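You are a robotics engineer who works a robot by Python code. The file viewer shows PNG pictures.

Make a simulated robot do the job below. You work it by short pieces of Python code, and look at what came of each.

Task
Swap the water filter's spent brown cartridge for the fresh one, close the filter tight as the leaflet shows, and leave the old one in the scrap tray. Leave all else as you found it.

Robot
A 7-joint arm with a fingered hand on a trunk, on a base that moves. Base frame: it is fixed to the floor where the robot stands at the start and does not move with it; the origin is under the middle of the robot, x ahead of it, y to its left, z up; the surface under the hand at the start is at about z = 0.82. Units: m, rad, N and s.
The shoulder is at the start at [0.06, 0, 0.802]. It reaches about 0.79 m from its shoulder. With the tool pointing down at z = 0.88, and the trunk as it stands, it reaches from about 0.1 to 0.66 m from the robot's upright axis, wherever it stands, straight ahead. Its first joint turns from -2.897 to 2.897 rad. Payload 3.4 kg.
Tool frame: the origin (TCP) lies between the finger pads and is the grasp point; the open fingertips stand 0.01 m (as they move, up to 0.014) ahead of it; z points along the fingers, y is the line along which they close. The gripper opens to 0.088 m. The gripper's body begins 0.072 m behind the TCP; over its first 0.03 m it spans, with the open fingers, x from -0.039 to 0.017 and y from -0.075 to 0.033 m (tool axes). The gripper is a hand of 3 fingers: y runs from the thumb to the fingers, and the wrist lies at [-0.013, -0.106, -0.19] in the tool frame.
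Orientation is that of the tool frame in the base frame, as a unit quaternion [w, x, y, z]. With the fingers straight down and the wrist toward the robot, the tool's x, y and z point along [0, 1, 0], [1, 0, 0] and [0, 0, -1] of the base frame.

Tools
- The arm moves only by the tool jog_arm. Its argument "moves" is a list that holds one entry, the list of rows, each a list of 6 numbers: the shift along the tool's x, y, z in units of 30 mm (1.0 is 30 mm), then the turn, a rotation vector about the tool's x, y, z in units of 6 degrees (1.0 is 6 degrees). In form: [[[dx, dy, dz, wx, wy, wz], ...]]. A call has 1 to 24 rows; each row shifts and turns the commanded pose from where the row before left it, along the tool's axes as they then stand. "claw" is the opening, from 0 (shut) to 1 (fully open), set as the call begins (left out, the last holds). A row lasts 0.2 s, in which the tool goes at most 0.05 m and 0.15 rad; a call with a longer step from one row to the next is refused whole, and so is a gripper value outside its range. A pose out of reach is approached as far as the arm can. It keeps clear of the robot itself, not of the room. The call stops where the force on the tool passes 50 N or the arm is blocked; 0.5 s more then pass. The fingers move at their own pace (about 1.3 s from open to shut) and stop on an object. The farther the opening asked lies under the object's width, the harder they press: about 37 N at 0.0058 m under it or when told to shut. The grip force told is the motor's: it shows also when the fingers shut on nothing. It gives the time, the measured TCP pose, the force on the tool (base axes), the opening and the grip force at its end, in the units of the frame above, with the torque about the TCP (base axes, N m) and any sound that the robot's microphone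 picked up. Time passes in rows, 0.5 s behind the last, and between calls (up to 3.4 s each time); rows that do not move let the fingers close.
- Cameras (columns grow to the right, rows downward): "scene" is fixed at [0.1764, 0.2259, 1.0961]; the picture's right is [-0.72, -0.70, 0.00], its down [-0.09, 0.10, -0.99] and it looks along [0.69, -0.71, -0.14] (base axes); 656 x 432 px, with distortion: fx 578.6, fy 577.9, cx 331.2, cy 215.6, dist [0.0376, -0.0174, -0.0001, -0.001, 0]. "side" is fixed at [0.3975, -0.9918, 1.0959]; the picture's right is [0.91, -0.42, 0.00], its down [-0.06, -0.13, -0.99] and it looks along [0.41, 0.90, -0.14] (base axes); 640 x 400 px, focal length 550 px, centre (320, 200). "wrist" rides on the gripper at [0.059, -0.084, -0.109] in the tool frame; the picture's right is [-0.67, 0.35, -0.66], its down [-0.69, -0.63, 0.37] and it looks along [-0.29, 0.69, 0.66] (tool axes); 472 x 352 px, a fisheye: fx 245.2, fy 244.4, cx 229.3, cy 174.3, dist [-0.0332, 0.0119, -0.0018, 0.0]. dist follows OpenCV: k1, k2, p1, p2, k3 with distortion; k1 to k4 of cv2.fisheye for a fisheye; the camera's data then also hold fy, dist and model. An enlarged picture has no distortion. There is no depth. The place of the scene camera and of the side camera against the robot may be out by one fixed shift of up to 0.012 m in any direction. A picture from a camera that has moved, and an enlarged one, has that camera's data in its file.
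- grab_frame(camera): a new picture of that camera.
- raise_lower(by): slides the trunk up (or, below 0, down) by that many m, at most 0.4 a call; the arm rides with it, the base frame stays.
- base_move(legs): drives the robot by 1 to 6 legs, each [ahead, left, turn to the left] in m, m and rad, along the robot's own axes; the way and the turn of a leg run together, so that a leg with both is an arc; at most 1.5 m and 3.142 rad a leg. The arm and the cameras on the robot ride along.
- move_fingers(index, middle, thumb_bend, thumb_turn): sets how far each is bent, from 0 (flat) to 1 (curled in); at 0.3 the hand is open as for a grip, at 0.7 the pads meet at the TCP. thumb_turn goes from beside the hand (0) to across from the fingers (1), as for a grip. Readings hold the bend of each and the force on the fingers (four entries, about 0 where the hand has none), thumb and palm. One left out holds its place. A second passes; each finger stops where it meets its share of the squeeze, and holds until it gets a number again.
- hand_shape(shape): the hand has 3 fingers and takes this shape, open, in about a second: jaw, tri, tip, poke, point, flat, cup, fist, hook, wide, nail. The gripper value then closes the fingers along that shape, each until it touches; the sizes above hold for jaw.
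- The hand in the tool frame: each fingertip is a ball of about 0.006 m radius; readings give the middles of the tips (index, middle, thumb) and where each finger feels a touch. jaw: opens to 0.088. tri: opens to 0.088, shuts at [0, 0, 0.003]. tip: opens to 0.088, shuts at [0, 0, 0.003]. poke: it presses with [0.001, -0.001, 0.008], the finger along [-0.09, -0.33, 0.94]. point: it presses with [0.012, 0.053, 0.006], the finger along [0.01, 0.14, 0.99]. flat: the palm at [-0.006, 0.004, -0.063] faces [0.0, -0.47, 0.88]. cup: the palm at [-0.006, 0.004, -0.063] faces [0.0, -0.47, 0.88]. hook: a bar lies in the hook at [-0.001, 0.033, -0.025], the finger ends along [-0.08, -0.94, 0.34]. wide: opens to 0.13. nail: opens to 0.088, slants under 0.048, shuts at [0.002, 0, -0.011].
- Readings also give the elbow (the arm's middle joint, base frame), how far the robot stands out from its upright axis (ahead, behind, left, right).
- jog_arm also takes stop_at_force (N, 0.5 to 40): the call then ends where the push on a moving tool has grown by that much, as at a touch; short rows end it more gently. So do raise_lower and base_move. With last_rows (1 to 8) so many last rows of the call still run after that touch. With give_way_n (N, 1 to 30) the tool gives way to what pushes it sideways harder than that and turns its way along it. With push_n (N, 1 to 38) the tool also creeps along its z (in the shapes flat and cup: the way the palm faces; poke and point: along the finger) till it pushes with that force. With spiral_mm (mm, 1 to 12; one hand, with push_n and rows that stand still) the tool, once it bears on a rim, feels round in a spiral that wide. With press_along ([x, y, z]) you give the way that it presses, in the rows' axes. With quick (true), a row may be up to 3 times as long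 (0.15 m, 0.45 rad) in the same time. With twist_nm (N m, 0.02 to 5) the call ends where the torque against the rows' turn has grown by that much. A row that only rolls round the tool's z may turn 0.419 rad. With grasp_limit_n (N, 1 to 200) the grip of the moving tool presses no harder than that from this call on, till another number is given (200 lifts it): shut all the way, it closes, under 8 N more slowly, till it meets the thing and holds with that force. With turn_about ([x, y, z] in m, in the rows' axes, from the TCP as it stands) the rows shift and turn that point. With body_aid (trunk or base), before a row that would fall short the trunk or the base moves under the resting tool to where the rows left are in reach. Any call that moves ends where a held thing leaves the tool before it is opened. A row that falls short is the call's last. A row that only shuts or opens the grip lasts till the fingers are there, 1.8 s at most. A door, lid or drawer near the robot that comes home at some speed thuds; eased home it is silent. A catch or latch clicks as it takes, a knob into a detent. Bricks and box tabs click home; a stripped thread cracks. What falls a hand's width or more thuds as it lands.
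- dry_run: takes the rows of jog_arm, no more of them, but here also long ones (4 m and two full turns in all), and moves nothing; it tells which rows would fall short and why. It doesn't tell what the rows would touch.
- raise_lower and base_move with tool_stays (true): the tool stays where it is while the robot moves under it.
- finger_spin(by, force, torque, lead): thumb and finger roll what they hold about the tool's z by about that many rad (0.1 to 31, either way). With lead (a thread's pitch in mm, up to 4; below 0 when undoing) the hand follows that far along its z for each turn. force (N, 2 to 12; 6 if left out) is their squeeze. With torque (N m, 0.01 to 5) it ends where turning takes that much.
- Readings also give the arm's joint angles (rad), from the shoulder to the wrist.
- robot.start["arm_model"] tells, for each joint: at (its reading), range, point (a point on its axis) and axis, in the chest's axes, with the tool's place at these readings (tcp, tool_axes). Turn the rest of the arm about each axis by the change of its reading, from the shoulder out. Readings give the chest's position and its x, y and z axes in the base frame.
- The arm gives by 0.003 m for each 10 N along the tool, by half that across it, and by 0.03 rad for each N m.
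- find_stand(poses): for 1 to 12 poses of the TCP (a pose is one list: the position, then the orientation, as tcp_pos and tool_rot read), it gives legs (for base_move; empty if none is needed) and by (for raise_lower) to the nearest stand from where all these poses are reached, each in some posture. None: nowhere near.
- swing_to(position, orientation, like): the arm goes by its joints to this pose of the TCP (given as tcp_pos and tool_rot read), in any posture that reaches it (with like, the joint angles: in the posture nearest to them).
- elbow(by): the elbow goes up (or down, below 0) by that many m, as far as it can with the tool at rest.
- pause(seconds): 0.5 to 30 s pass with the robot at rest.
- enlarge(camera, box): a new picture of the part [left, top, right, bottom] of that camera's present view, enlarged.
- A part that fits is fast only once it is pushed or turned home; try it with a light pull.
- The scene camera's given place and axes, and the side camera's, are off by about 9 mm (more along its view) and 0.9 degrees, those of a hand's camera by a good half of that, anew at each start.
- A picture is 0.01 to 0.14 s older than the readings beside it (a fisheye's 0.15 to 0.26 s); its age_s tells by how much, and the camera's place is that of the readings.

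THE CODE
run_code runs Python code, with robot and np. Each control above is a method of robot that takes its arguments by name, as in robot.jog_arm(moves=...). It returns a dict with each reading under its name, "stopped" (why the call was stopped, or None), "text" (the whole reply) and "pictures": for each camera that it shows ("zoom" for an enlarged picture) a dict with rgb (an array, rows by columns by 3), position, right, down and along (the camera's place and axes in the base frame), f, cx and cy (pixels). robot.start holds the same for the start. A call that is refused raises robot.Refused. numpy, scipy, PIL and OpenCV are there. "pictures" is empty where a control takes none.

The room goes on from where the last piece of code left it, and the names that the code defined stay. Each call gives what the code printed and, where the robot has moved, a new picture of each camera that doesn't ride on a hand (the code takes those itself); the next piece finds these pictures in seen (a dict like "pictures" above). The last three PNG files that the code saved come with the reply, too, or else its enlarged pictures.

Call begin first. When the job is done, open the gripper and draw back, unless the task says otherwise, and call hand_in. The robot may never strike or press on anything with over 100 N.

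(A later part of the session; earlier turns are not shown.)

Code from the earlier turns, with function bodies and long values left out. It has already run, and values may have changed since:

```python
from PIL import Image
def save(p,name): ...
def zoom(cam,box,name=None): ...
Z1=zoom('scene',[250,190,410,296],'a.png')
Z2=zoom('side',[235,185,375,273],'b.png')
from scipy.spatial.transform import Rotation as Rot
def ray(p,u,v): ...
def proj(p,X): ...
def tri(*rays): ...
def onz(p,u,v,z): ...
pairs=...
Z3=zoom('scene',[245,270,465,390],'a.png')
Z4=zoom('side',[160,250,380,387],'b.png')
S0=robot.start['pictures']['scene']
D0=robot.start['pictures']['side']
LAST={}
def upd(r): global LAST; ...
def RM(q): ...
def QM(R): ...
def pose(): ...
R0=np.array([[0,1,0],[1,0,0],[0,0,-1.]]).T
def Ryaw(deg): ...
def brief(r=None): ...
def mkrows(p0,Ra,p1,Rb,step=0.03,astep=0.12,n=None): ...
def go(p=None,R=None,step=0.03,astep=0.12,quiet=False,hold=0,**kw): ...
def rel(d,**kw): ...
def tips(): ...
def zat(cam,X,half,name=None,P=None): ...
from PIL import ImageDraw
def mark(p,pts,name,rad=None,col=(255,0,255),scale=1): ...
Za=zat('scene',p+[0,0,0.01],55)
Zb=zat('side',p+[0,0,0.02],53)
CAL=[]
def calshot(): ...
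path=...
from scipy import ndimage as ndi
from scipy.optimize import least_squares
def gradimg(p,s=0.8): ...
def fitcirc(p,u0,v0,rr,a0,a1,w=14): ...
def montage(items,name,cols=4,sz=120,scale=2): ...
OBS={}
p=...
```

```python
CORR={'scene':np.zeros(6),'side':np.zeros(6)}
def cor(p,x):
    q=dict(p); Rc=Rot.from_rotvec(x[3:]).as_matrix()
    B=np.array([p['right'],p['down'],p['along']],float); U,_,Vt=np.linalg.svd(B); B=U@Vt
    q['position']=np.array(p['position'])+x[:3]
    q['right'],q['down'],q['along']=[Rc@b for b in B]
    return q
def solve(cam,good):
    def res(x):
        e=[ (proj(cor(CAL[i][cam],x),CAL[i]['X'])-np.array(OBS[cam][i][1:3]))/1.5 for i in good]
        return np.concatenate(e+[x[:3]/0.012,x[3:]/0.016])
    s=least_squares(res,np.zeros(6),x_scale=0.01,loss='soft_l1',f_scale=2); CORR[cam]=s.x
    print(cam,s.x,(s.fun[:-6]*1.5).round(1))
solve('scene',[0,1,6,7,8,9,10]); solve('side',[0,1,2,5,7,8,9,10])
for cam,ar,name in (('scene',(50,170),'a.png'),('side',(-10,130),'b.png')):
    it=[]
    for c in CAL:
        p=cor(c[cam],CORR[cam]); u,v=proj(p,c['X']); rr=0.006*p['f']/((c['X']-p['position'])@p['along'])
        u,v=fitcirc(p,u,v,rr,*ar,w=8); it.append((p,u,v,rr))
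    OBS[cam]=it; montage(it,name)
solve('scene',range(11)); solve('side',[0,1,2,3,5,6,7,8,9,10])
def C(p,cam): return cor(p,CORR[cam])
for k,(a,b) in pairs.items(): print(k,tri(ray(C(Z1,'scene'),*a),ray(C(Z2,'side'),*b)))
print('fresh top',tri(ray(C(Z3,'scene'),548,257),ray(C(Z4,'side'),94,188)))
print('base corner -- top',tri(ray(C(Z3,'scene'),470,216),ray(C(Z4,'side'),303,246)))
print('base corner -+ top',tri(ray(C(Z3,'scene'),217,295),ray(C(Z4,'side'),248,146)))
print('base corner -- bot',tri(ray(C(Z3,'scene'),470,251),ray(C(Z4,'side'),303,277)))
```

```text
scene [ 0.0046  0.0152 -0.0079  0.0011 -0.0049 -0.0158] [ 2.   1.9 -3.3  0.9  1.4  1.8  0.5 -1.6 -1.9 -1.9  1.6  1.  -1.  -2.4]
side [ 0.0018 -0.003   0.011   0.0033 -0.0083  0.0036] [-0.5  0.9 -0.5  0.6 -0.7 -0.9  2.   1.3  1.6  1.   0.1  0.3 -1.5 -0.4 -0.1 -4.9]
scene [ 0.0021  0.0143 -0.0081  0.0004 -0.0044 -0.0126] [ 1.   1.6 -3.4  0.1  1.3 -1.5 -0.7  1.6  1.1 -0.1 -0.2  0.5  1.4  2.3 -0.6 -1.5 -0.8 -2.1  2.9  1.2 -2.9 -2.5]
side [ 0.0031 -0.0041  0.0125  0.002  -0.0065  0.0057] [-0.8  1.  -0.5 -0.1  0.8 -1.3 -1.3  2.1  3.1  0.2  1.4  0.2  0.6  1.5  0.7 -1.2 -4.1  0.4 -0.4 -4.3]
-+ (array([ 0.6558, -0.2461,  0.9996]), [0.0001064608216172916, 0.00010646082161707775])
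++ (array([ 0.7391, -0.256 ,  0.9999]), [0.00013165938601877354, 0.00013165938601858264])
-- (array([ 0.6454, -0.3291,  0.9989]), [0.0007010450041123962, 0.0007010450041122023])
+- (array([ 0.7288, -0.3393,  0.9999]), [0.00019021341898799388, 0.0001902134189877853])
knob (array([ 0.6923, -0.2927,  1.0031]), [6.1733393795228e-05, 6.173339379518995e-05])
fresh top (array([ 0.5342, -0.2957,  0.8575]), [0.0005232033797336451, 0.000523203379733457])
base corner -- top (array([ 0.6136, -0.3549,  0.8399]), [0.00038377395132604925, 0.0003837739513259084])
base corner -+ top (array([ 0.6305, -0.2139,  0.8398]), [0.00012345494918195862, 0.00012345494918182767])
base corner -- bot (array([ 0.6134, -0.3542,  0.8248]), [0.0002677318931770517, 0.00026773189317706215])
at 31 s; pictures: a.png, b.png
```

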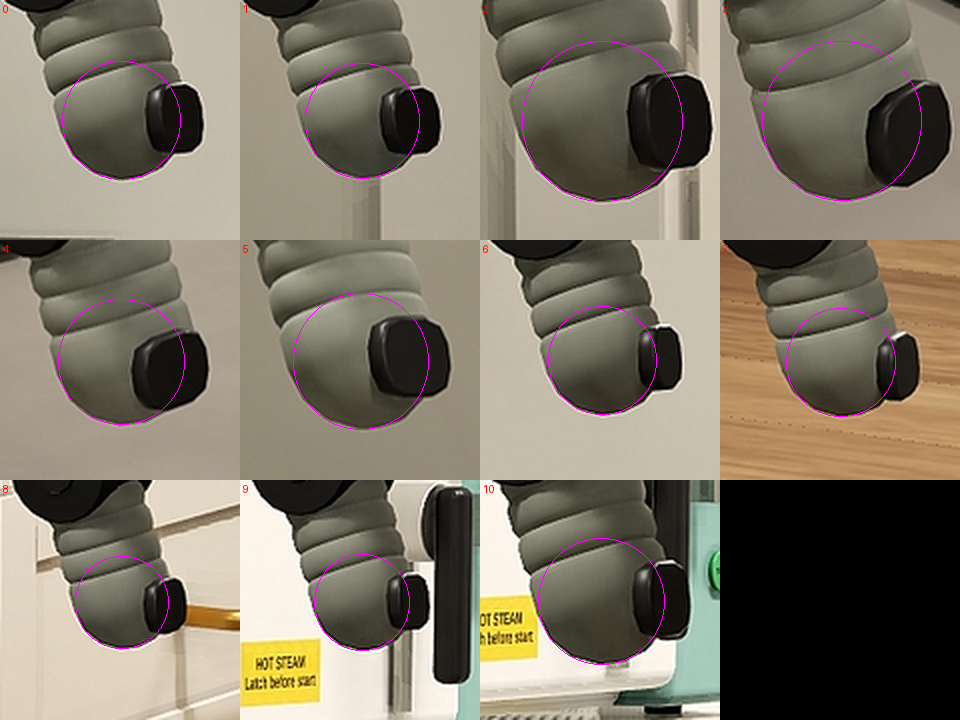

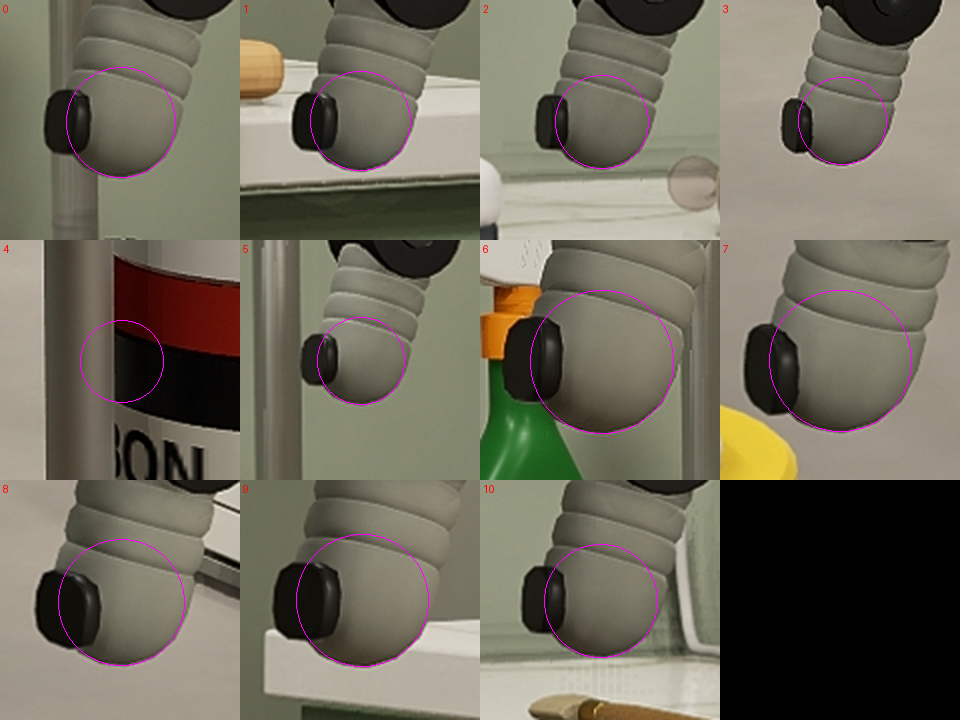

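```python
S1=C(S0,'scene'); D1=C(D0,'side')
def zc(cam,X,half,name=None):
    p=zat(cam,X,half,name,P=(S1 if cam=='scene' else D1)); return C(p,cam)
FC=np.array([0.6923,-0.2926]); FY=-6.9
def rz(d): 
    a=np.radians(d); return np.array([[np.cos(a),-np.sin(a)],[np.sin(a),np.cos(a)]])
ROD={k:FC+rz(FY)@np.array([0.042*(1 if k[0]=='+' else -1),0.042*(1 if k[1]=='+' else -1)]) for k in ('--','-+','+-','++')}
print(ROD)
def ruler(p,c,rad,zs,name,scale=2,full=False):
    im=Image.fromarray(np.asarray(p['rgb']).astype(np.uint8)); im=im.resize((im.width*scale,im.height*scale),Image.LANCZOS); d=ImageDraw.Draw(im)
    v=p['position'][:2]-c; v/=np.linalg.norm(v); t=np.array([-v[1],v[0]])
    for z in zs:
        for dirn in (v,t,-t):
            u,w=(proj(p,[*(c+rad*dirn),z])+.5)*scale-.5
            big=abs(z*100-round(z*100))<1e-6
            d.line([u-(8 if big else 3),w,u+(8 if big else 3),w],fill=(0,255,0))
            if big and dirn is v: d.text((u+10,w-5),'%.3f'%z,fill=(0,255,0))
    im.save(name)
A=zc('side',[*FC,0.965],55); B=zc('side',[*FC,0.875],55)
ruler(A,FC,0.027,np.arange(0.92,1.01,0.002),'a.png'); ruler(B,FC,0.027,np.arange(0.83,0.93,0.002),'b.png')
F0=np.array([0.5342,-0.2957]); Cc=zc('side',[*F0,0.84],53); ruler(Cc,F0,0.027,np.arange(0.82,0.862,0.002),'c.png')
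```

```text
{'--': array([ 0.6456, -0.3293]), '-+': array([ 0.6556, -0.2459]), '+-': array([ 0.729 , -0.3393]), '++': array([ 0.739 , -0.2559])}
at 31 s; pictures: a.png, b.png, c.png
```

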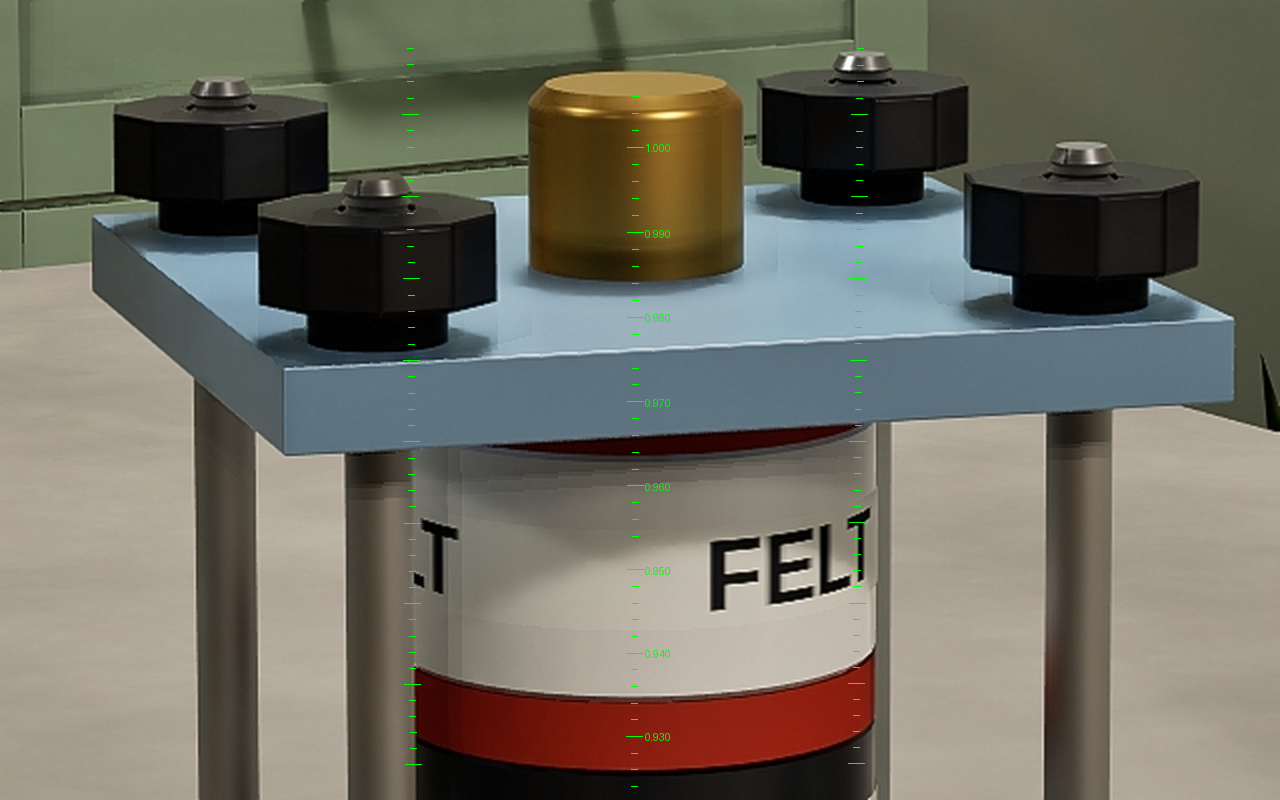

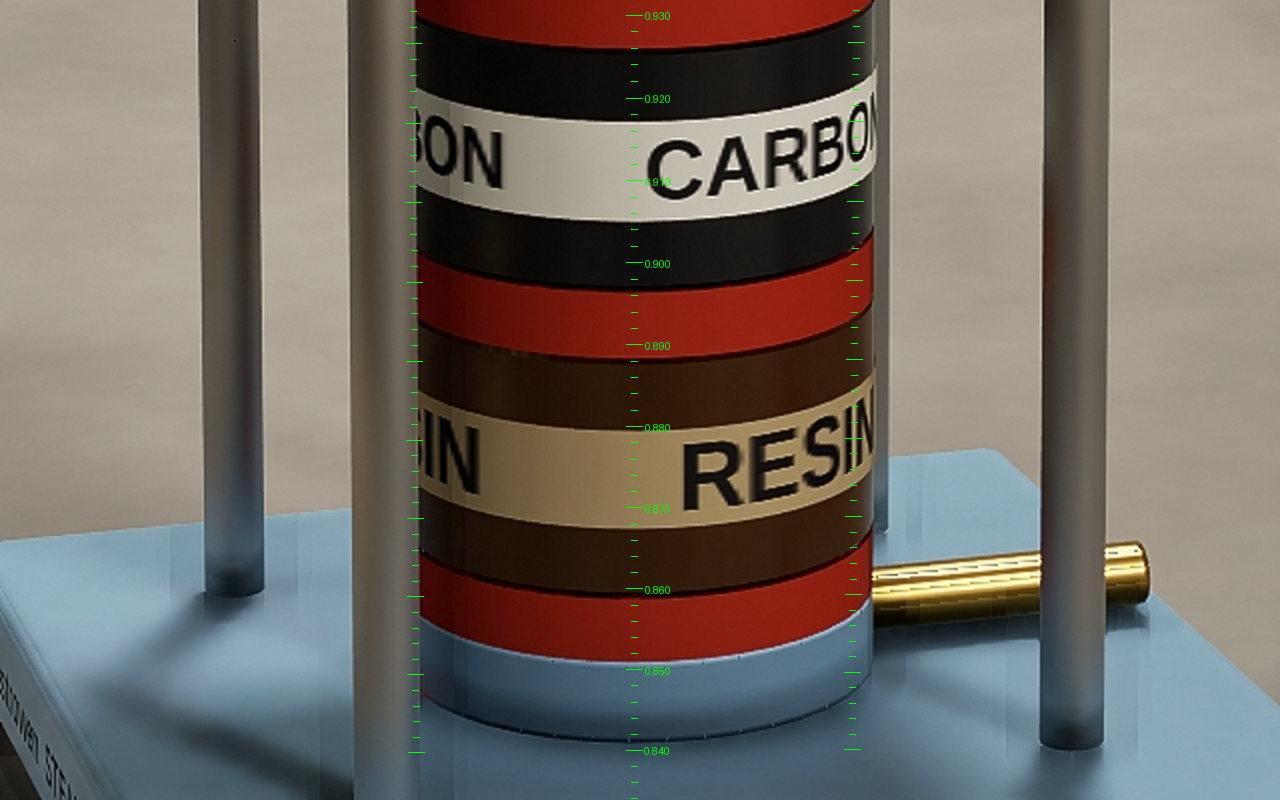

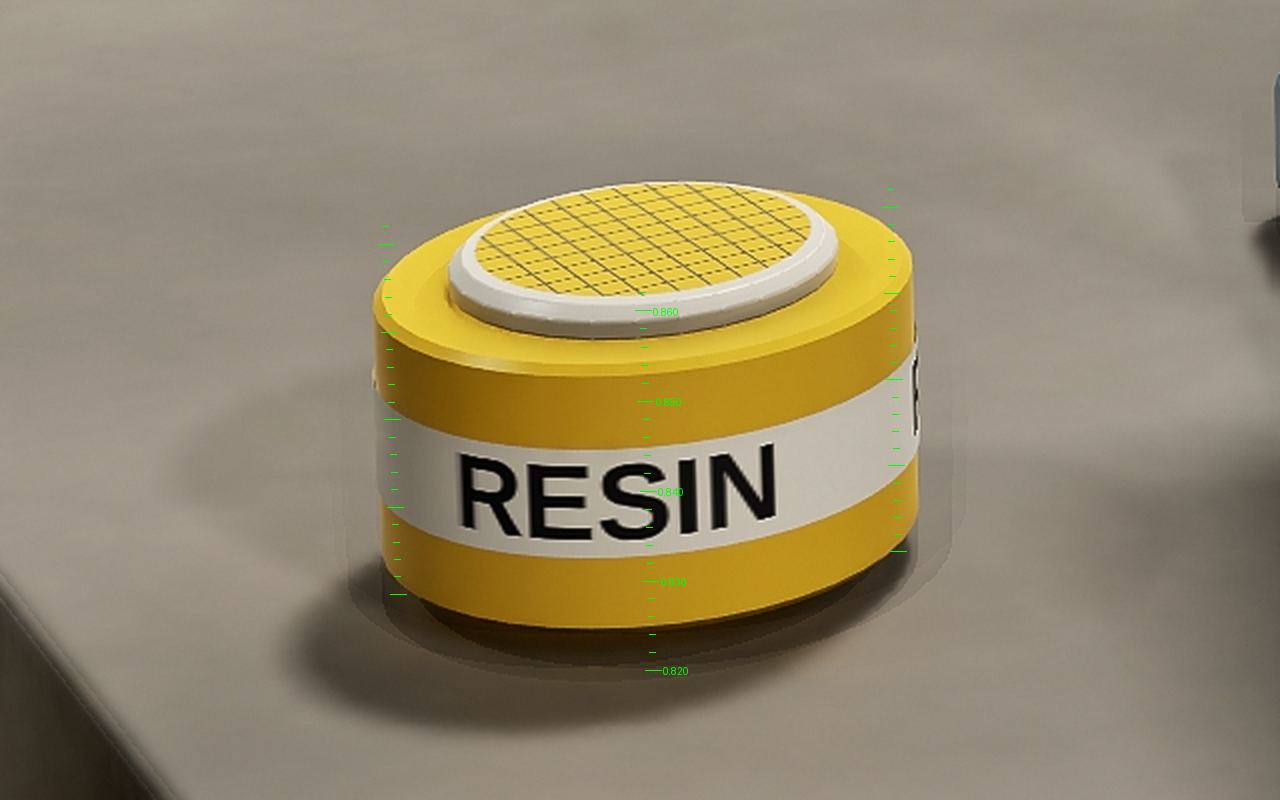

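```python
def toolgrid(p,axis,val,name,scale=2):
    P,R=pose()
    im=Image.fromarray(np.asarray(p['rgb']).astype(np.uint8)); im=im.resize((im.width*scale,im.height*scale),Image.LANCZOS); d=ImageDraw.Draw(im)
    for a in np.arange(-0.12,0.081,0.01):
        for z in np.arange(-0.17,0.021,0.01):
            X=np.array([val,a,z]) if axis=='x' else np.array([a,val,z])
            u,v=(proj(p,P+R@X)+.5)*scale-.5
            d.ellipse([u-1.5,v-1.5,u+1.5,v+1.5],fill=(0,255,0))
            if abs(z-0.02)<1e-6: d.text((u-8,v+4),'%d'%round(a*1000),fill=(255,0,255))
            if abs(a-0.08)<1e-6: d.text((u+5,v-5),'%d'%round(z*1000),fill=(255,0,255))
    im.save(name)
go([0.62,-0.12,1.07],R0); go([0.62,-0.12,0.98],Ryaw(-38),hold=2)
P,R=pose(); A=zc('scene',P+R@[0,-0.04,-0.075],190); toolgrid(A,'y',-0.042,'a.png')
go([0.62,-0.12,0.98],Ryaw(-14),hold=2,claw=0.8)
P,R=pose(); B=zc('side',P+R@[0,-0.02,-0.075],110); toolgrid(B,'x',0,'b.png')
print(LAST['fingertips'],LAST['finger_gap'])
```

```text
t 32.6 p [ 0.6206 -0.1204  1.0708] rot [-0.3 -0.2  0. ] F [0.4, 0.3, -0.7] M [-0.03, 0.02, 0.01] gap 0.0877 gf 0.1 stop None
t 34.4 p [ 0.6181 -0.1207  0.9783] rot [  0.1   0.4 -37.9] F [0.2, 0.2, 0.7] M [0.01, 0.03, 0.02] gap 0.0877 gf 0.0 stop None
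t 35.8 p [ 0.6209 -0.1182  0.9799] rot [  0.   -0.2 -13.8] F [0.0, -0.3, -0.3] M [-0.01, 0.01, 0.01] gap 0.0701 gf 0.1 stop None
[[0.0045, 0.0411, 0.0031], [-0.0086, 0.0411, 0.0027], [0.0007, -0.0422, 0.0028]] 0.0701
at 36 s; pictures: scene, side, a.png, b.png
```

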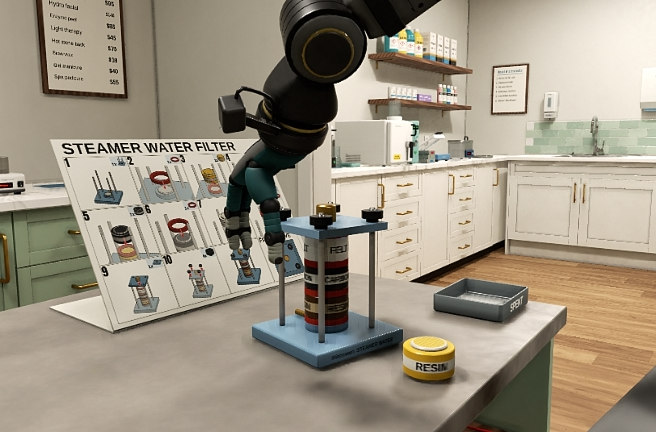

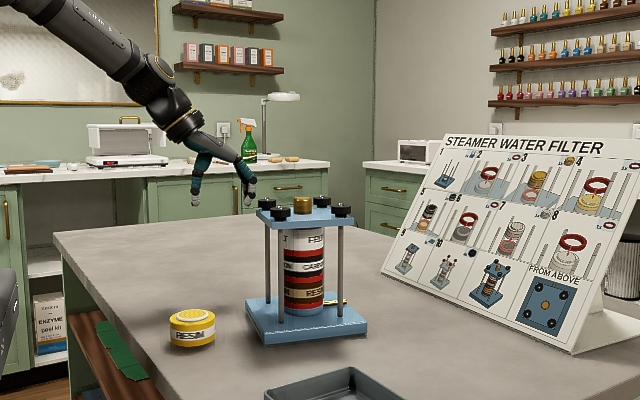

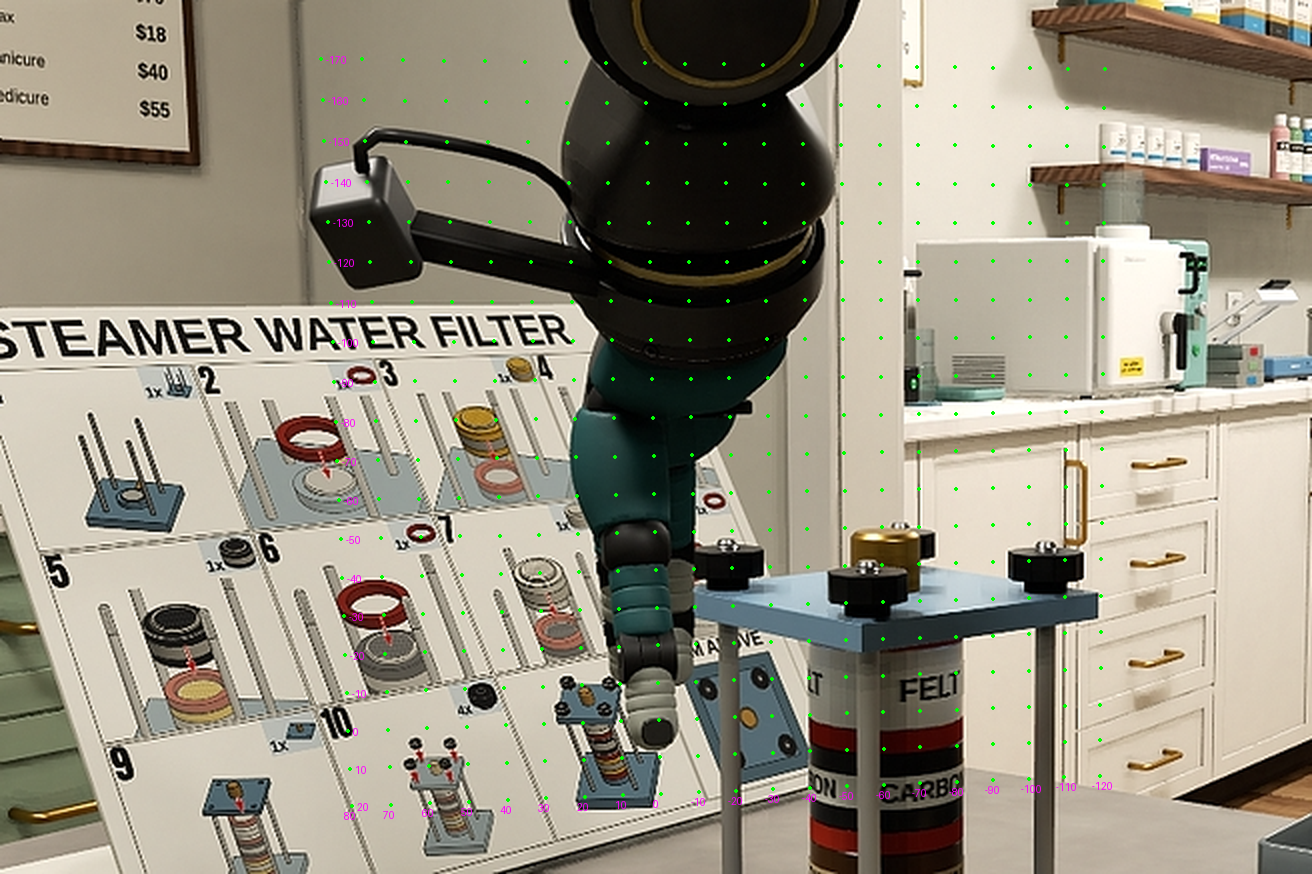

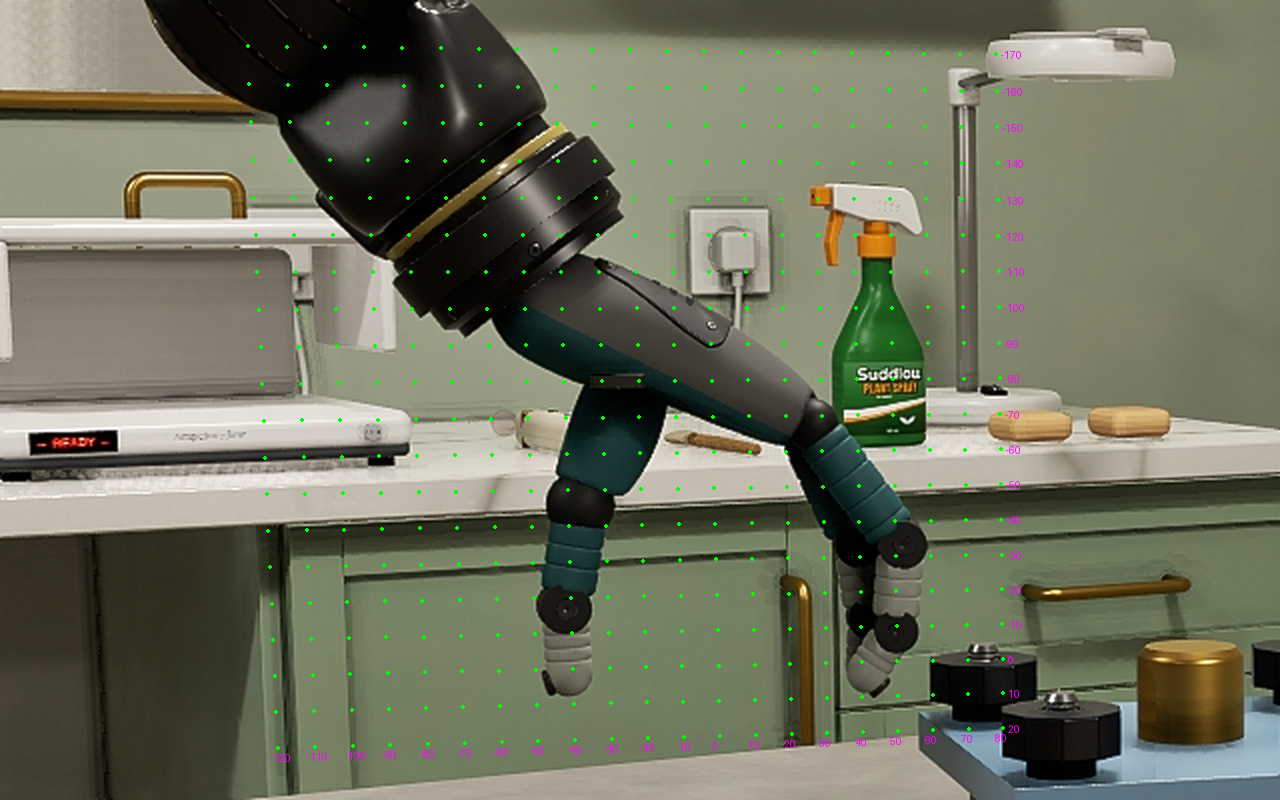

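```python
r=upd(robot.hand_shape(shape='tip')); print(r['text'])
r=go(claw=0.45,hold=5); print(r['text'])
P,R=pose(); B=zc('side',P+R@[0,0,-0.04],70); toolgrid(B,'x',0,'b.png')
A=zc('scene',P+R@[0,0,-0.04],110); toolgrid(A,'y',0,'a.png')
save(robot.grab_frame(camera='wrist')['pictures']['wrist'],'c.png')
```

```text
time_s: 36.7
tcp_pos: [0.621, -0.1184, 0.9799]
tool_rot: [0.001, 0.788, 0.616, 0.001]
ft_force: [-0.1, -0.6, 0.2]
moment: [0.02, 0.0, 0.0]
finger_gap: 0.0859
finger_force: 0.2
shape: tip
bend: [0.31, 0.91, 0.33, 0.97]
finger forces: [0.0, 0.0, 0.0, 0.1, 0.1, 0.0]
fingertips: [[0.0005, 0.0484, 0.0025], [-0.0088, -0.002, -0.0382], [0.0004, -0.0509, 0.0018]]
joint angles: [0.087, 0.141, 0.553, 1.998, -0.82, 0.654, 1.255]
elbow: [0.2648, -0.239, 1.3012]
trunk travel left (down, up): [-0.522, 0.068]
robot x, y, heading: [0.1436, -0.2521, -0.005]
stands out: [0.537, 0.279, 0.262, 0.262]
chest position: [0.1378, -0.2508, 1.0489]
chest axes: [[1.0, -0.0041, 0.0004], [0.0041, 1.0, -0.0007], [-0.0004, 0.0007, 1.0]]
t 38.9 p [ 0.621  -0.1184  0.9799] rot [  0.   -0.2 -14. ] F [-0.3, -0.1, -0.7] M [0.02, 0.01, 0.02] gap 0.0396 gf 0.1 stop None
time_s: 38.9
tcp_pos: [0.621, -0.1184, 0.9799]
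tool_rot: [0.001, 0.788, 0.616, 0.001]
ft_force: [-0.3, -0.1, -0.7]
mean force: [0.07, 0.08, 0.01]
moment: [0.02, 0.01, 0.02]
finger_gap: 0.0396
finger_force: 0.1
shape: tip
bend: [0.52, 0.93, 0.53, 1.0]
finger forces: [0.0, 0.1, 0.0, 0.1, 0.0, 0.0]
fingertips: [[-0.0001, 0.0254, 0.0031], [-0.0079, -0.0037, -0.04], [0.0003, -0.0264, 0.0025]]
joint angles: [0.087, 0.141, 0.553, 1.998, -0.82, 0.654, 1.255]
elbow: [0.2648, -0.239, 1.3012]
joints allow a turn about the tool's z of: [2.094, -0.349]
trunk travel left (down, up): [-0.522, 0.068]
robot x, y, heading: [0.1436, -0.2521, -0.005]
stands out: [0.527, 0.279, 0.262, 0.262]
chest position: [0.1378, -0.2508, 1.0489]
chest axes: [[1.0, -0.0041, 0.0004], [0.0041, 1.0, -0.0007], [-0.0004, 0.0007, 1.0]]
at 39 s; pictures: scene, side, b.png, a.png, c.png
```

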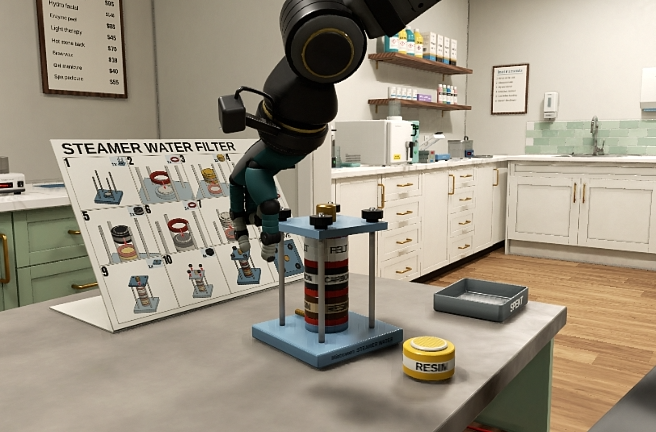

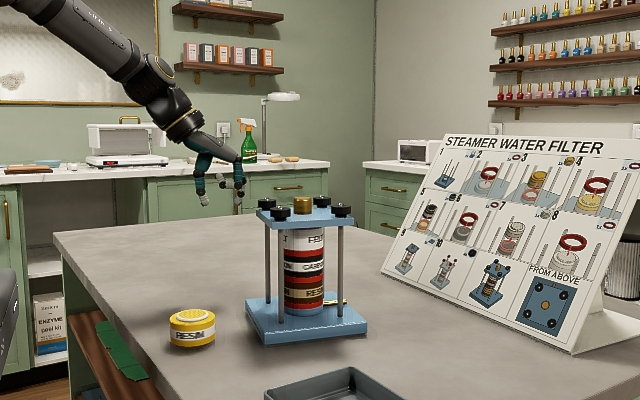

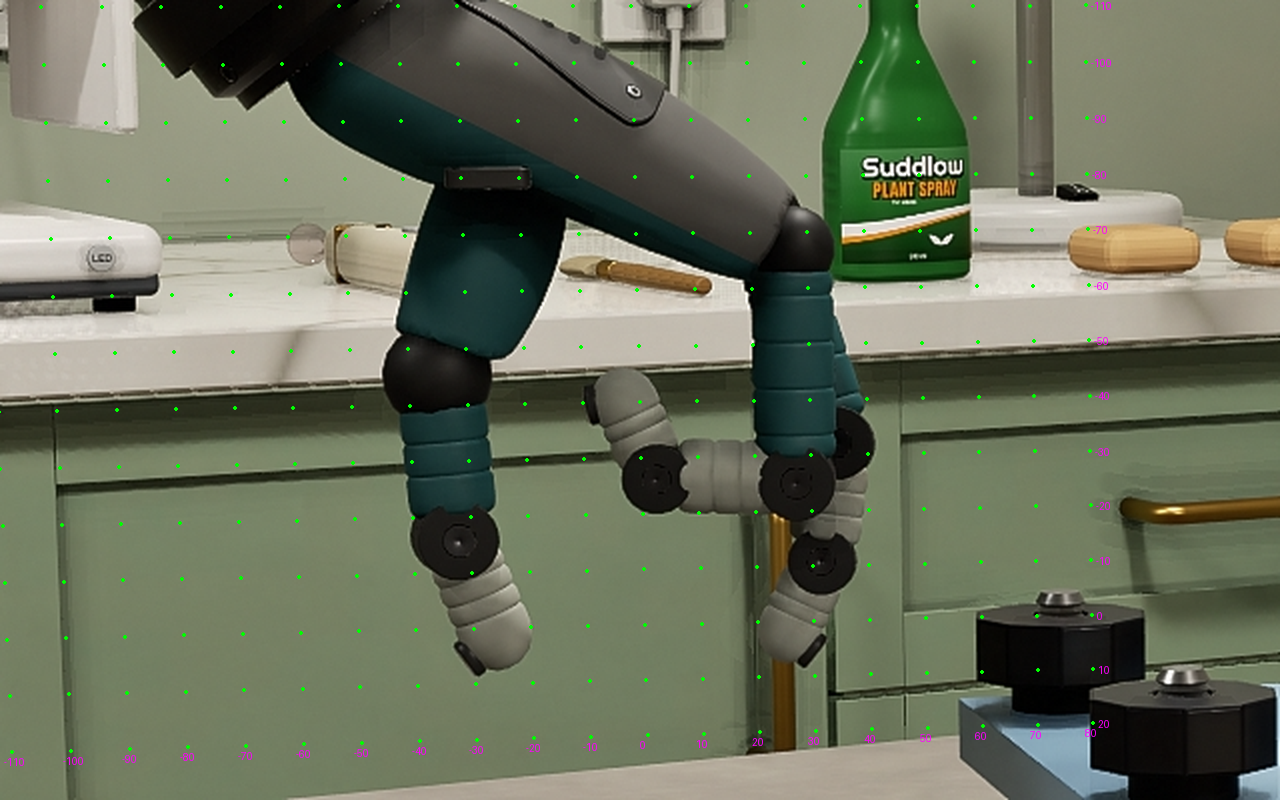

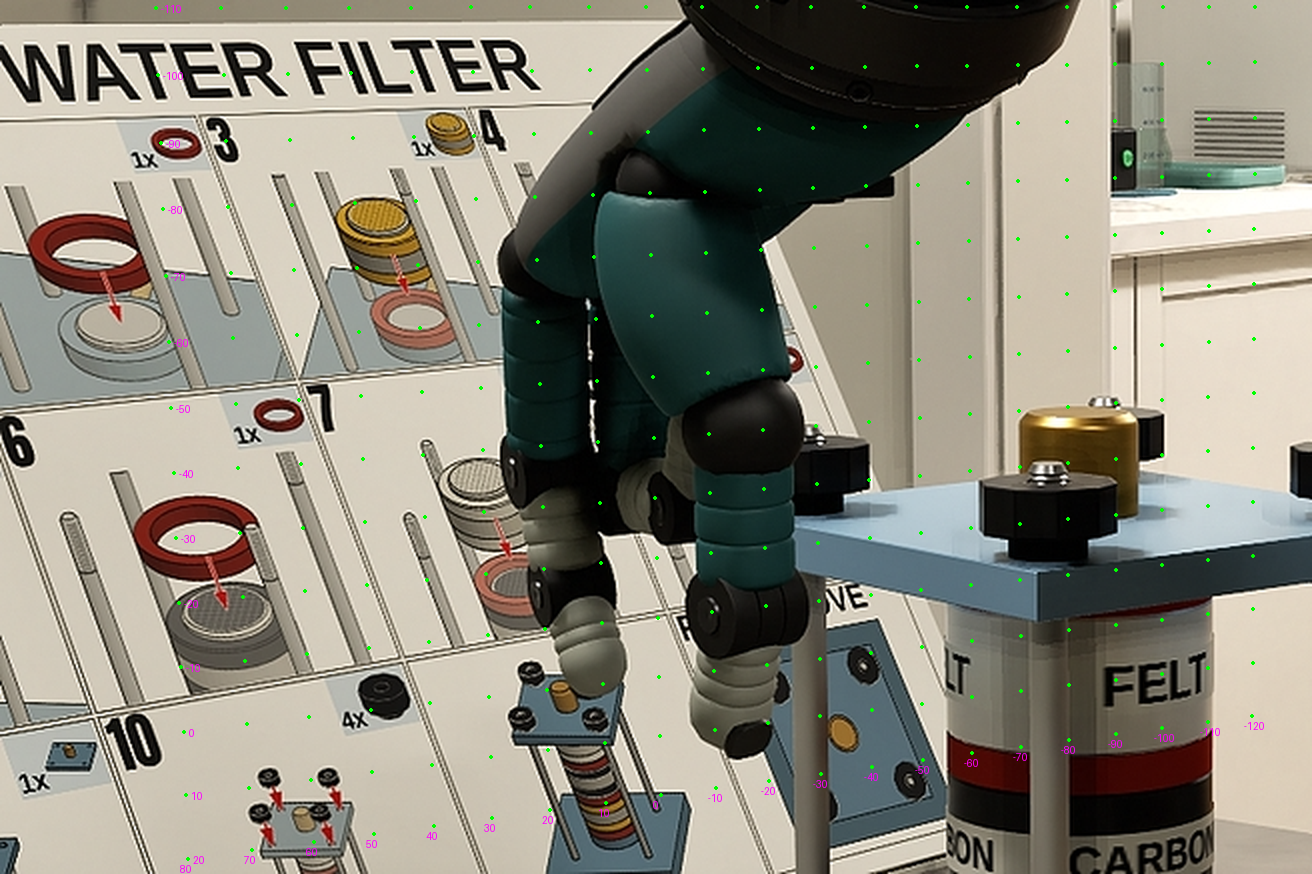

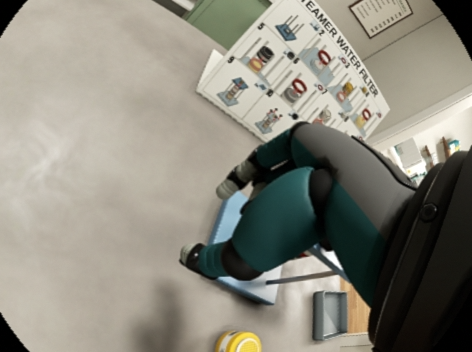

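```python
def fine(p,R=None,tol=0.0004,n=4,quiet=False,**kw):
    p=np.array(p,float)
    if R is None: R=pose()[1]
    for i in range(n):
        p0,Ra=pose()
        if np.linalg.norm(p-p0)<tol and Rot.from_matrix(Ra.T@R).magnitude()<0.006: break
        r=go(p,R,quiet=True,hold=1,**kw)
        if r['stopped']: break
    if not quiet: brief()
    return LAST
def look(X,hs=55,hd=53,tipsmark=False):
    A=zc('scene',X,hs); B=zc('side',X,hd)
    if tipsmark: mark(A,tips(),'a.png',0.006); mark(B,tips(),'b.png',0.006)
    else: save(A,'a.png'); save(B,'b.png')
    return A,B
go([0.62,-0.12,1.05],R0)
n=ROD['-+']
go([*n,1.04],R0); fine([*n,1.015],R0)
r=go([*n,0.9955],R0,stop_at_force=4,step=0.005); fine([*n,0.995],R0)
print(LAST['text'])
A,B=look([*n,0.997],tipsmark=True)
```

```text
t 40.2 p [ 0.6198 -0.1203  1.0504] rot [ 0.  -0.3  0.4] F [-0.1, -0.4, -0.7] M [0.02, 0.01, -0.04] gap 0.0396 gf 0.0 stop None
t 41.8 p [ 0.655  -0.2471  1.0398] rot [ 0.1  0.4 -0.2] F [0.2, -0.4, -0.7] M [-0.01, 0.03, 0.01] gap 0.0396 gf 0.0 stop None
t 44.8 p [ 0.6552 -0.2459  1.0165] rot [ 0.  -0.3  0.2] F [-0.8, 1.3, 0.1] M [0.0, 0.02, 0.02] gap 0.0396 gf 0.0 stop None
t 46.3 p [ 0.6548 -0.2462  0.9943] rot [ 0.2  0.3 -0.2] F [0.4, -0.3, 0.9] M [0.01, 0.02, -0.05] gap 0.0396 gf 0.0 stop None
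t 48.7 p [ 0.6555 -0.2473  0.9943] rot [0.1 0.4 0.4] F [0.0, 0.4, -0.3] M [0.02, 0.04, 0.0] gap 0.0396 gf 0.0 stop None
time_s: 48.7
tcp_pos: [0.6555, -0.2473, 0.9943]
tool_rot: [-0.003, 0.705, 0.71, -0.002]
ft_force: [0.0, 0.4, -0.3]
moment: [0.02, 0.04, 0.0]
finger_gap: 0.0396
finger_force: 0.0
shape: tip
bend: [0.52, 0.93, 0.53, 1.0]
finger forces: [0.0, 0.0, 0.0, 0.0, 0.0, 0.1]
fingertips: [[-0.0001, 0.0254, 0.0031], [-0.0079, -0.0037, -0.04], [0.0003, -0.0264, 0.0025]]
joint angles: [0.354, 0.119, 0.354, 1.955, -0.061, 0.436, 0.021]
elbow: [0.2647, -0.2634, 1.3026]
joints allow a turn about the tool's z of: [0.0, 0.0]
trunk travel left (down, up): [-0.522, 0.068]
robot x, y, heading: [0.1436, -0.2521, -0.005]
stands out: [0.561, 0.279, 0.262, 0.262]
chest position: [0.1378, -0.2511, 1.0489]
chest axes: [[1.0, -0.0041, 0.0003], [0.0041, 1.0, -0.0005], [-0.0003, 0.0005, 1.0]]
at 49 s; pictures: scene, side, a.png, b.png
```

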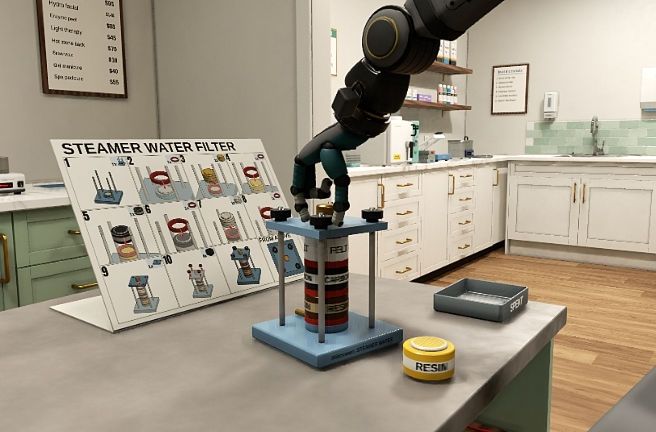

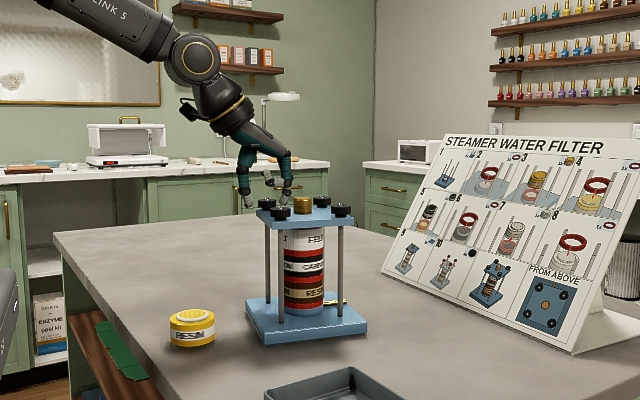

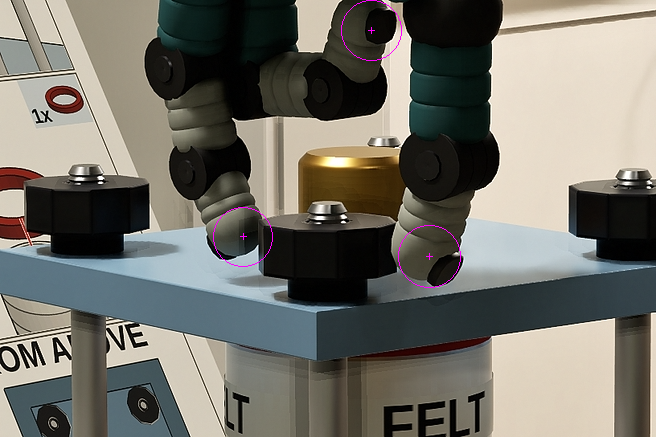

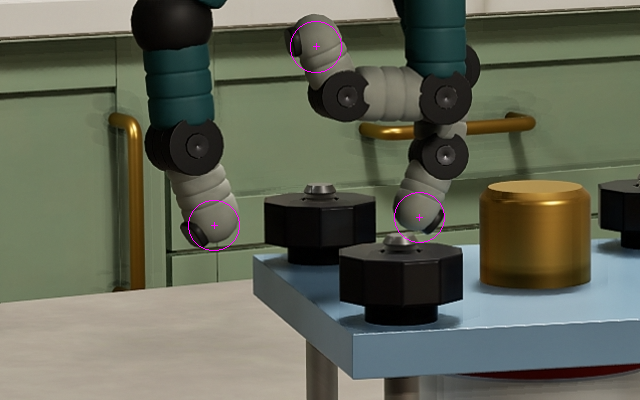

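```python
rel([0,0,0.045])
r=upd(robot.raise_lower(by=-0.15,tool_stays=True)); print(r['text'])
CMD=list(pose())
def send(rows,**kw):
    global CMD
    r=upd(robot.jog_arm(moves=[rows],**kw))
    if r['stopped'] or any(k in kw for k in ('push_n','give_way_n')): CMD=list(pose())
    else:
        p,R=CMD
        for w in rows:
            p=p+R@np.array(w[:3])*0.03; R=R@Rot.from_rotvec(np.radians(np.array(w[3:])*6)).as_matrix()
        CMD=[p,R]
    return r
def err():
    p,R=pose(); return np.concatenate([(p-CMD[0])*1000,Rot.from_matrix(R@CMD[1].T).as_rotvec(degrees=True)]).round(2)
def go(p=None,R=None,step=0.03,astep=0.12,quiet=False,hold=0,**kw):
    p0,Ra=CMD
    if p is None: p=p0
    if R is None: R=Ra
    rows=mkrows(p0,Ra,p,R,step,astep)+[[0]*6]*hold
    for i in range(0,len(rows),24):
        r=send(rows[i:i+24],**kw)
        if r['stopped']: break
    if not quiet: brief(r); print('    err',err())
    return r
def rel(d,**kw): return go(CMD[0]+np.array(d,float),CMD[1],**kw)
go([*n,1.04],R0)
for d in ([0.01,0,0],[-0.01,0,0],[-0.01,0,0],[0.01,0,0],[0,0.01,0],[0,-0.01,0],[0,-0.01,0],[0,0.01,0],[0,0,0.01],[0,0,-0.01],[0,0,0],[0,0,0]):
    rel(d,quiet=True,hold=1); print(d,err())
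print(LAST['text'])
```

```text
t 49.6 p [ 0.6551 -0.2461  1.0406] rot [0.1 0.4 0.4] F [-0.2, 0.3, -0.8] M [-0.02, 0.01, -0.03] gap 0.0396 gf 0.0 stop None
time_s: 52.5
tcp_pos: [0.6558, -0.2454, 1.0408]
tool_rot: [-0.003, 0.705, 0.71, -0.002]
ft_force: [0.4, 0.1, 0.6]
moment: [0.04, -0.01, 0.01]
finger_gap: 0.0396
finger_force: 0.1
shape: tip
bend: [0.52, 0.93, 0.53, 1.0]
finger forces: [0.0, 0.1, 0.0, 0.0, 0.1, 0.0]
fingertips: [[-0.0001, 0.0254, 0.0031], [-0.0079, -0.0037, -0.04], [0.0003, -0.0264, 0.0025]]
joint angles: [0.438, 0.066, 0.449, 1.379, -0.026, 1.063, -0.005]
elbow: [0.2466, -0.2596, 1.1558]
trunk travel left (down, up): [-0.372, 0.218]
robot x, y, heading: [0.1436, -0.2521, -0.005]
stands out: [0.562, 0.279, 0.262, 0.262]
chest position: [0.1377, -0.2525, 0.8978]
chest axes: [[1.0, -0.0041, 0.0003], [0.0041, 1.0, -0.0005], [-0.0003, 0.0005, 1.0]]
t 52.9 p [ 0.6546 -0.2452  1.0408] rot [-0.1  0.4  0. ] F [-0.2, 0.9, 0.4] M [-0.02, -0.04, -0.03] gap 0.0396 gf 0.0 stop None
    err [-1.05  0.66  0.8  -0.08  0.41  0.  ]
[0.01, 0, 0] [-0.35 -0.04 -1.4  -0.08  0.41 -0.16]
[-0.01, 0, 0] [-0.45 -1.44 -1.1  -0.    0.32 -0.16]
[-0.01, 0, 0] [-0.15 -1.64 -0.1  -0.    0.32 -0.16]
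[0.01, 0, 0] [-0.45 -0.74 -1.9  -0.    0.32  0.  ]
[0, 0.01, 0] [-0.25 -1.04 -1.5  -0.    0.32 -0.16]
[0, -0.01, 0] [-0.55  0.36 -1.1  -0.    0.32  0.  ]
[0, -0.01, 0] [ 0.65 -0.24 -1.8  -0.    0.32  0.  ]
[0, 0.01, 0] [-0.15 -0.94  0.   -0.08  0.41  0.  ]
[0, 0, 0.01] [ 0.75 -2.24 -1.   -0.    0.32  0.  ]
[0, 0, -0.01] [-0.95 -0.94 -1.8  -0.    0.32  0.  ]
[0, 0, 0] [-0.85 -1.14 -1.8  -0.    0.32  0.  ]
[0, 0, 0] [-0.85 -1.04 -1.8  -0.08  0.41  0.  ]
time_s: 61.3
tcp_pos: [0.6548, -0.2469, 1.0382]
tool_rot: [-0.002, 0.707, 0.707, -0.003]
ft_force: [-0.3, -0.2, 1.2]
mean force: [-0.06, 0.11, 0.0]
moment: [0.0, 0.0, -0.01]
finger_gap: 0.0396
finger_force: 0.0
shape: tip
bend: [0.52, 0.93, 0.53, 1.0]
finger forces: [0.0, 0.1, 0.1, 0.0, 0.1, 0.0]
fingertips: [[-0.0001, 0.0254, 0.0031], [-0.0079, -0.0037, -0.04], [0.0003, -0.0264, 0.0025]]
joint angles: [0.426, 0.059, 0.433, 1.393, -0.026, 1.056, 0.002]
elbow: [0.2442, -0.2601, 1.1581]
joints allow a turn about the tool's z of: [1.571, -1.396]
trunk travel left (down, up): [-0.372, 0.218]
robot x, y, heading: [0.1436, -0.2521, -0.005]
stands out: [0.561, 0.279, 0.262, 0.262]
chest position: [0.1376, -0.2525, 0.8978]
chest axes: [[1.0, -0.0041, 0.0004], [0.0041, 1.0, -0.0005], [-0.0004, 0.0005, 1.0]]
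at 61 s; pictures: scene, side
```

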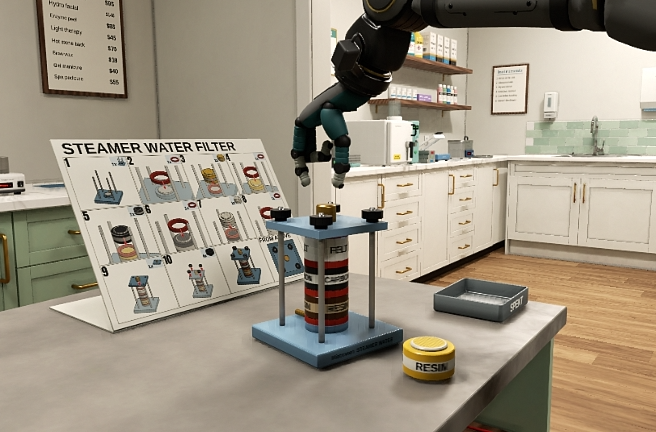

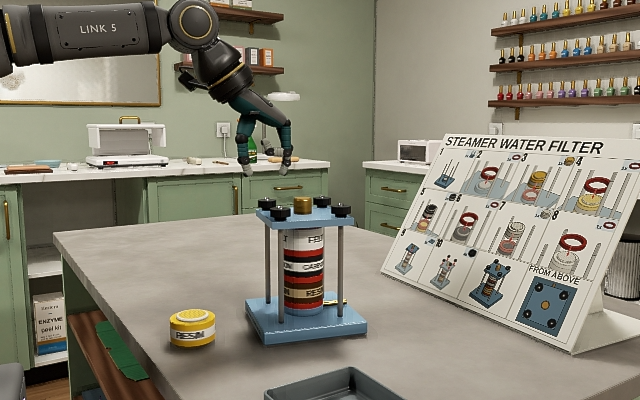

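```python
CMD=[CMD[0]+np.array([-0.25,-0.9,-1.15])/1000, Rot.from_euler('y',0.33,degrees=True).as_matrix()@CMD[1]]
KP=[0.06]
def resync(r=None):
    global CMD
    if r is not None: upd(r)
    CMD=list(pose()); KP[0]=1.0
    return r
def send(rows,**kw):
    global CMD
    r=upd(robot.jog_arm(moves=[rows],**kw))
    if r['stopped'] or any(k in kw for k in ('push_n','give_way_n')): resync()
    else:
        p,R=CMD
        for w in rows:
            p=p+R@np.array(w[:3])*0.03; R=R@Rot.from_rotvec(np.radians(np.array(w[3:])*6)).as_matrix()
        L=sum(np.linalg.norm(w[:3]) for w in rows)*0.03
        if L>0.002 and np.linalg.norm(r['ft_force'])<3.5:
            KP[0]+=0.01+L*0.5
            g=KP[0]/(KP[0]+0.45); KP[0]*=(1-g)
            pm,Rm=pose()
            p=p+g*(pm-p); R=Rot.from_rotvec(g*Rot.from_matrix(Rm@R.T).as_rotvec()).as_matrix()@R
        CMD=[p,R]
    return r
def fingers(): print('   ff',LAST['finger forces'],'tips',LAST['fingertips'],{k:v for k,v in LAST.items() if 'touch' in k or 'sound' in k or 'heard' in k})
go([*n,1.015],R0); go([*n,0.9955],R0,stop_at_force=4,step=0.005)
A0=zc('scene',[*n,0.997],55)
r=resync(robot.finger_spin(by=-1.5,force=10,lead=-1.25)); print(r['text'])
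A,B=look([*n,0.997]); save(A0,'c.png')
```

```text
t 62.2 p [ 0.6554 -0.2454  1.0153] rot [-0.1 -0.4 -0.2] F [0.5, 0.4, 0.0] M [-0.01, 0.0, 0.01] gap 0.0396 gf 0.1 stop None
    err [-0.21  0.39  0.25 -0.07 -0.34 -0.14]
t 63.5 p [ 0.6561 -0.2468  0.9955] rot [-0.1 -0.4 -0.2] F [-0.3, -0.4, -0.2] M [0.03, 0.0, 0.01] gap 0.0396 gf 0.1 stop None
    err [ 0.38 -0.79  0.   -0.07 -0.34 -0.14]
time_s: 79.2
tcp_pos: [0.6522, -0.2488, 0.9967]
tool_rot: [0.005, 0.535, 0.845, 0.003]
ft_force: [1.0, -0.6, 0.3]
mean force: [0.43, -0.66, 0.0]
moment: [0.01, -0.02, 0.01]
finger_gap: 0.0332
finger_force: 0.0
shape: tip
bend: [0.54, 0.93, 0.55, 1.0]
finger forces: [0.5, 0.0, 0.1, 0.1, 0.0, 0.0]
fingertips: [[-0.0004, 0.023, 0.0029], [-0.0065, -0.0034, -0.0399], [0.0011, -0.0227, 0.0027]]
touch: [[-0.0006, 0.0181, 0.0033], -, -]
joint angles: [0.471, 0.082, 0.351, 1.51, 0.365, 1.016, -0.684]
elbow: [0.2509, -0.2658, 1.1562]
trunk travel left (down, up): [-0.372, 0.218]
robot x, y, heading: [0.1436, -0.2521, -0.005]
stands out: [0.553, 0.279, 0.262, 0.262]
chest position: [0.1377, -0.2526, 0.8978]
chest axes: [[1.0, -0.0041, 0.0003], [0.0041, 1.0, -0.0005], [-0.0003, 0.0005, 1.0]]
fingers rolled: -1.501
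strokes: 2
at 79 s; pictures: scene, side, a.png, b.png, c.png
```

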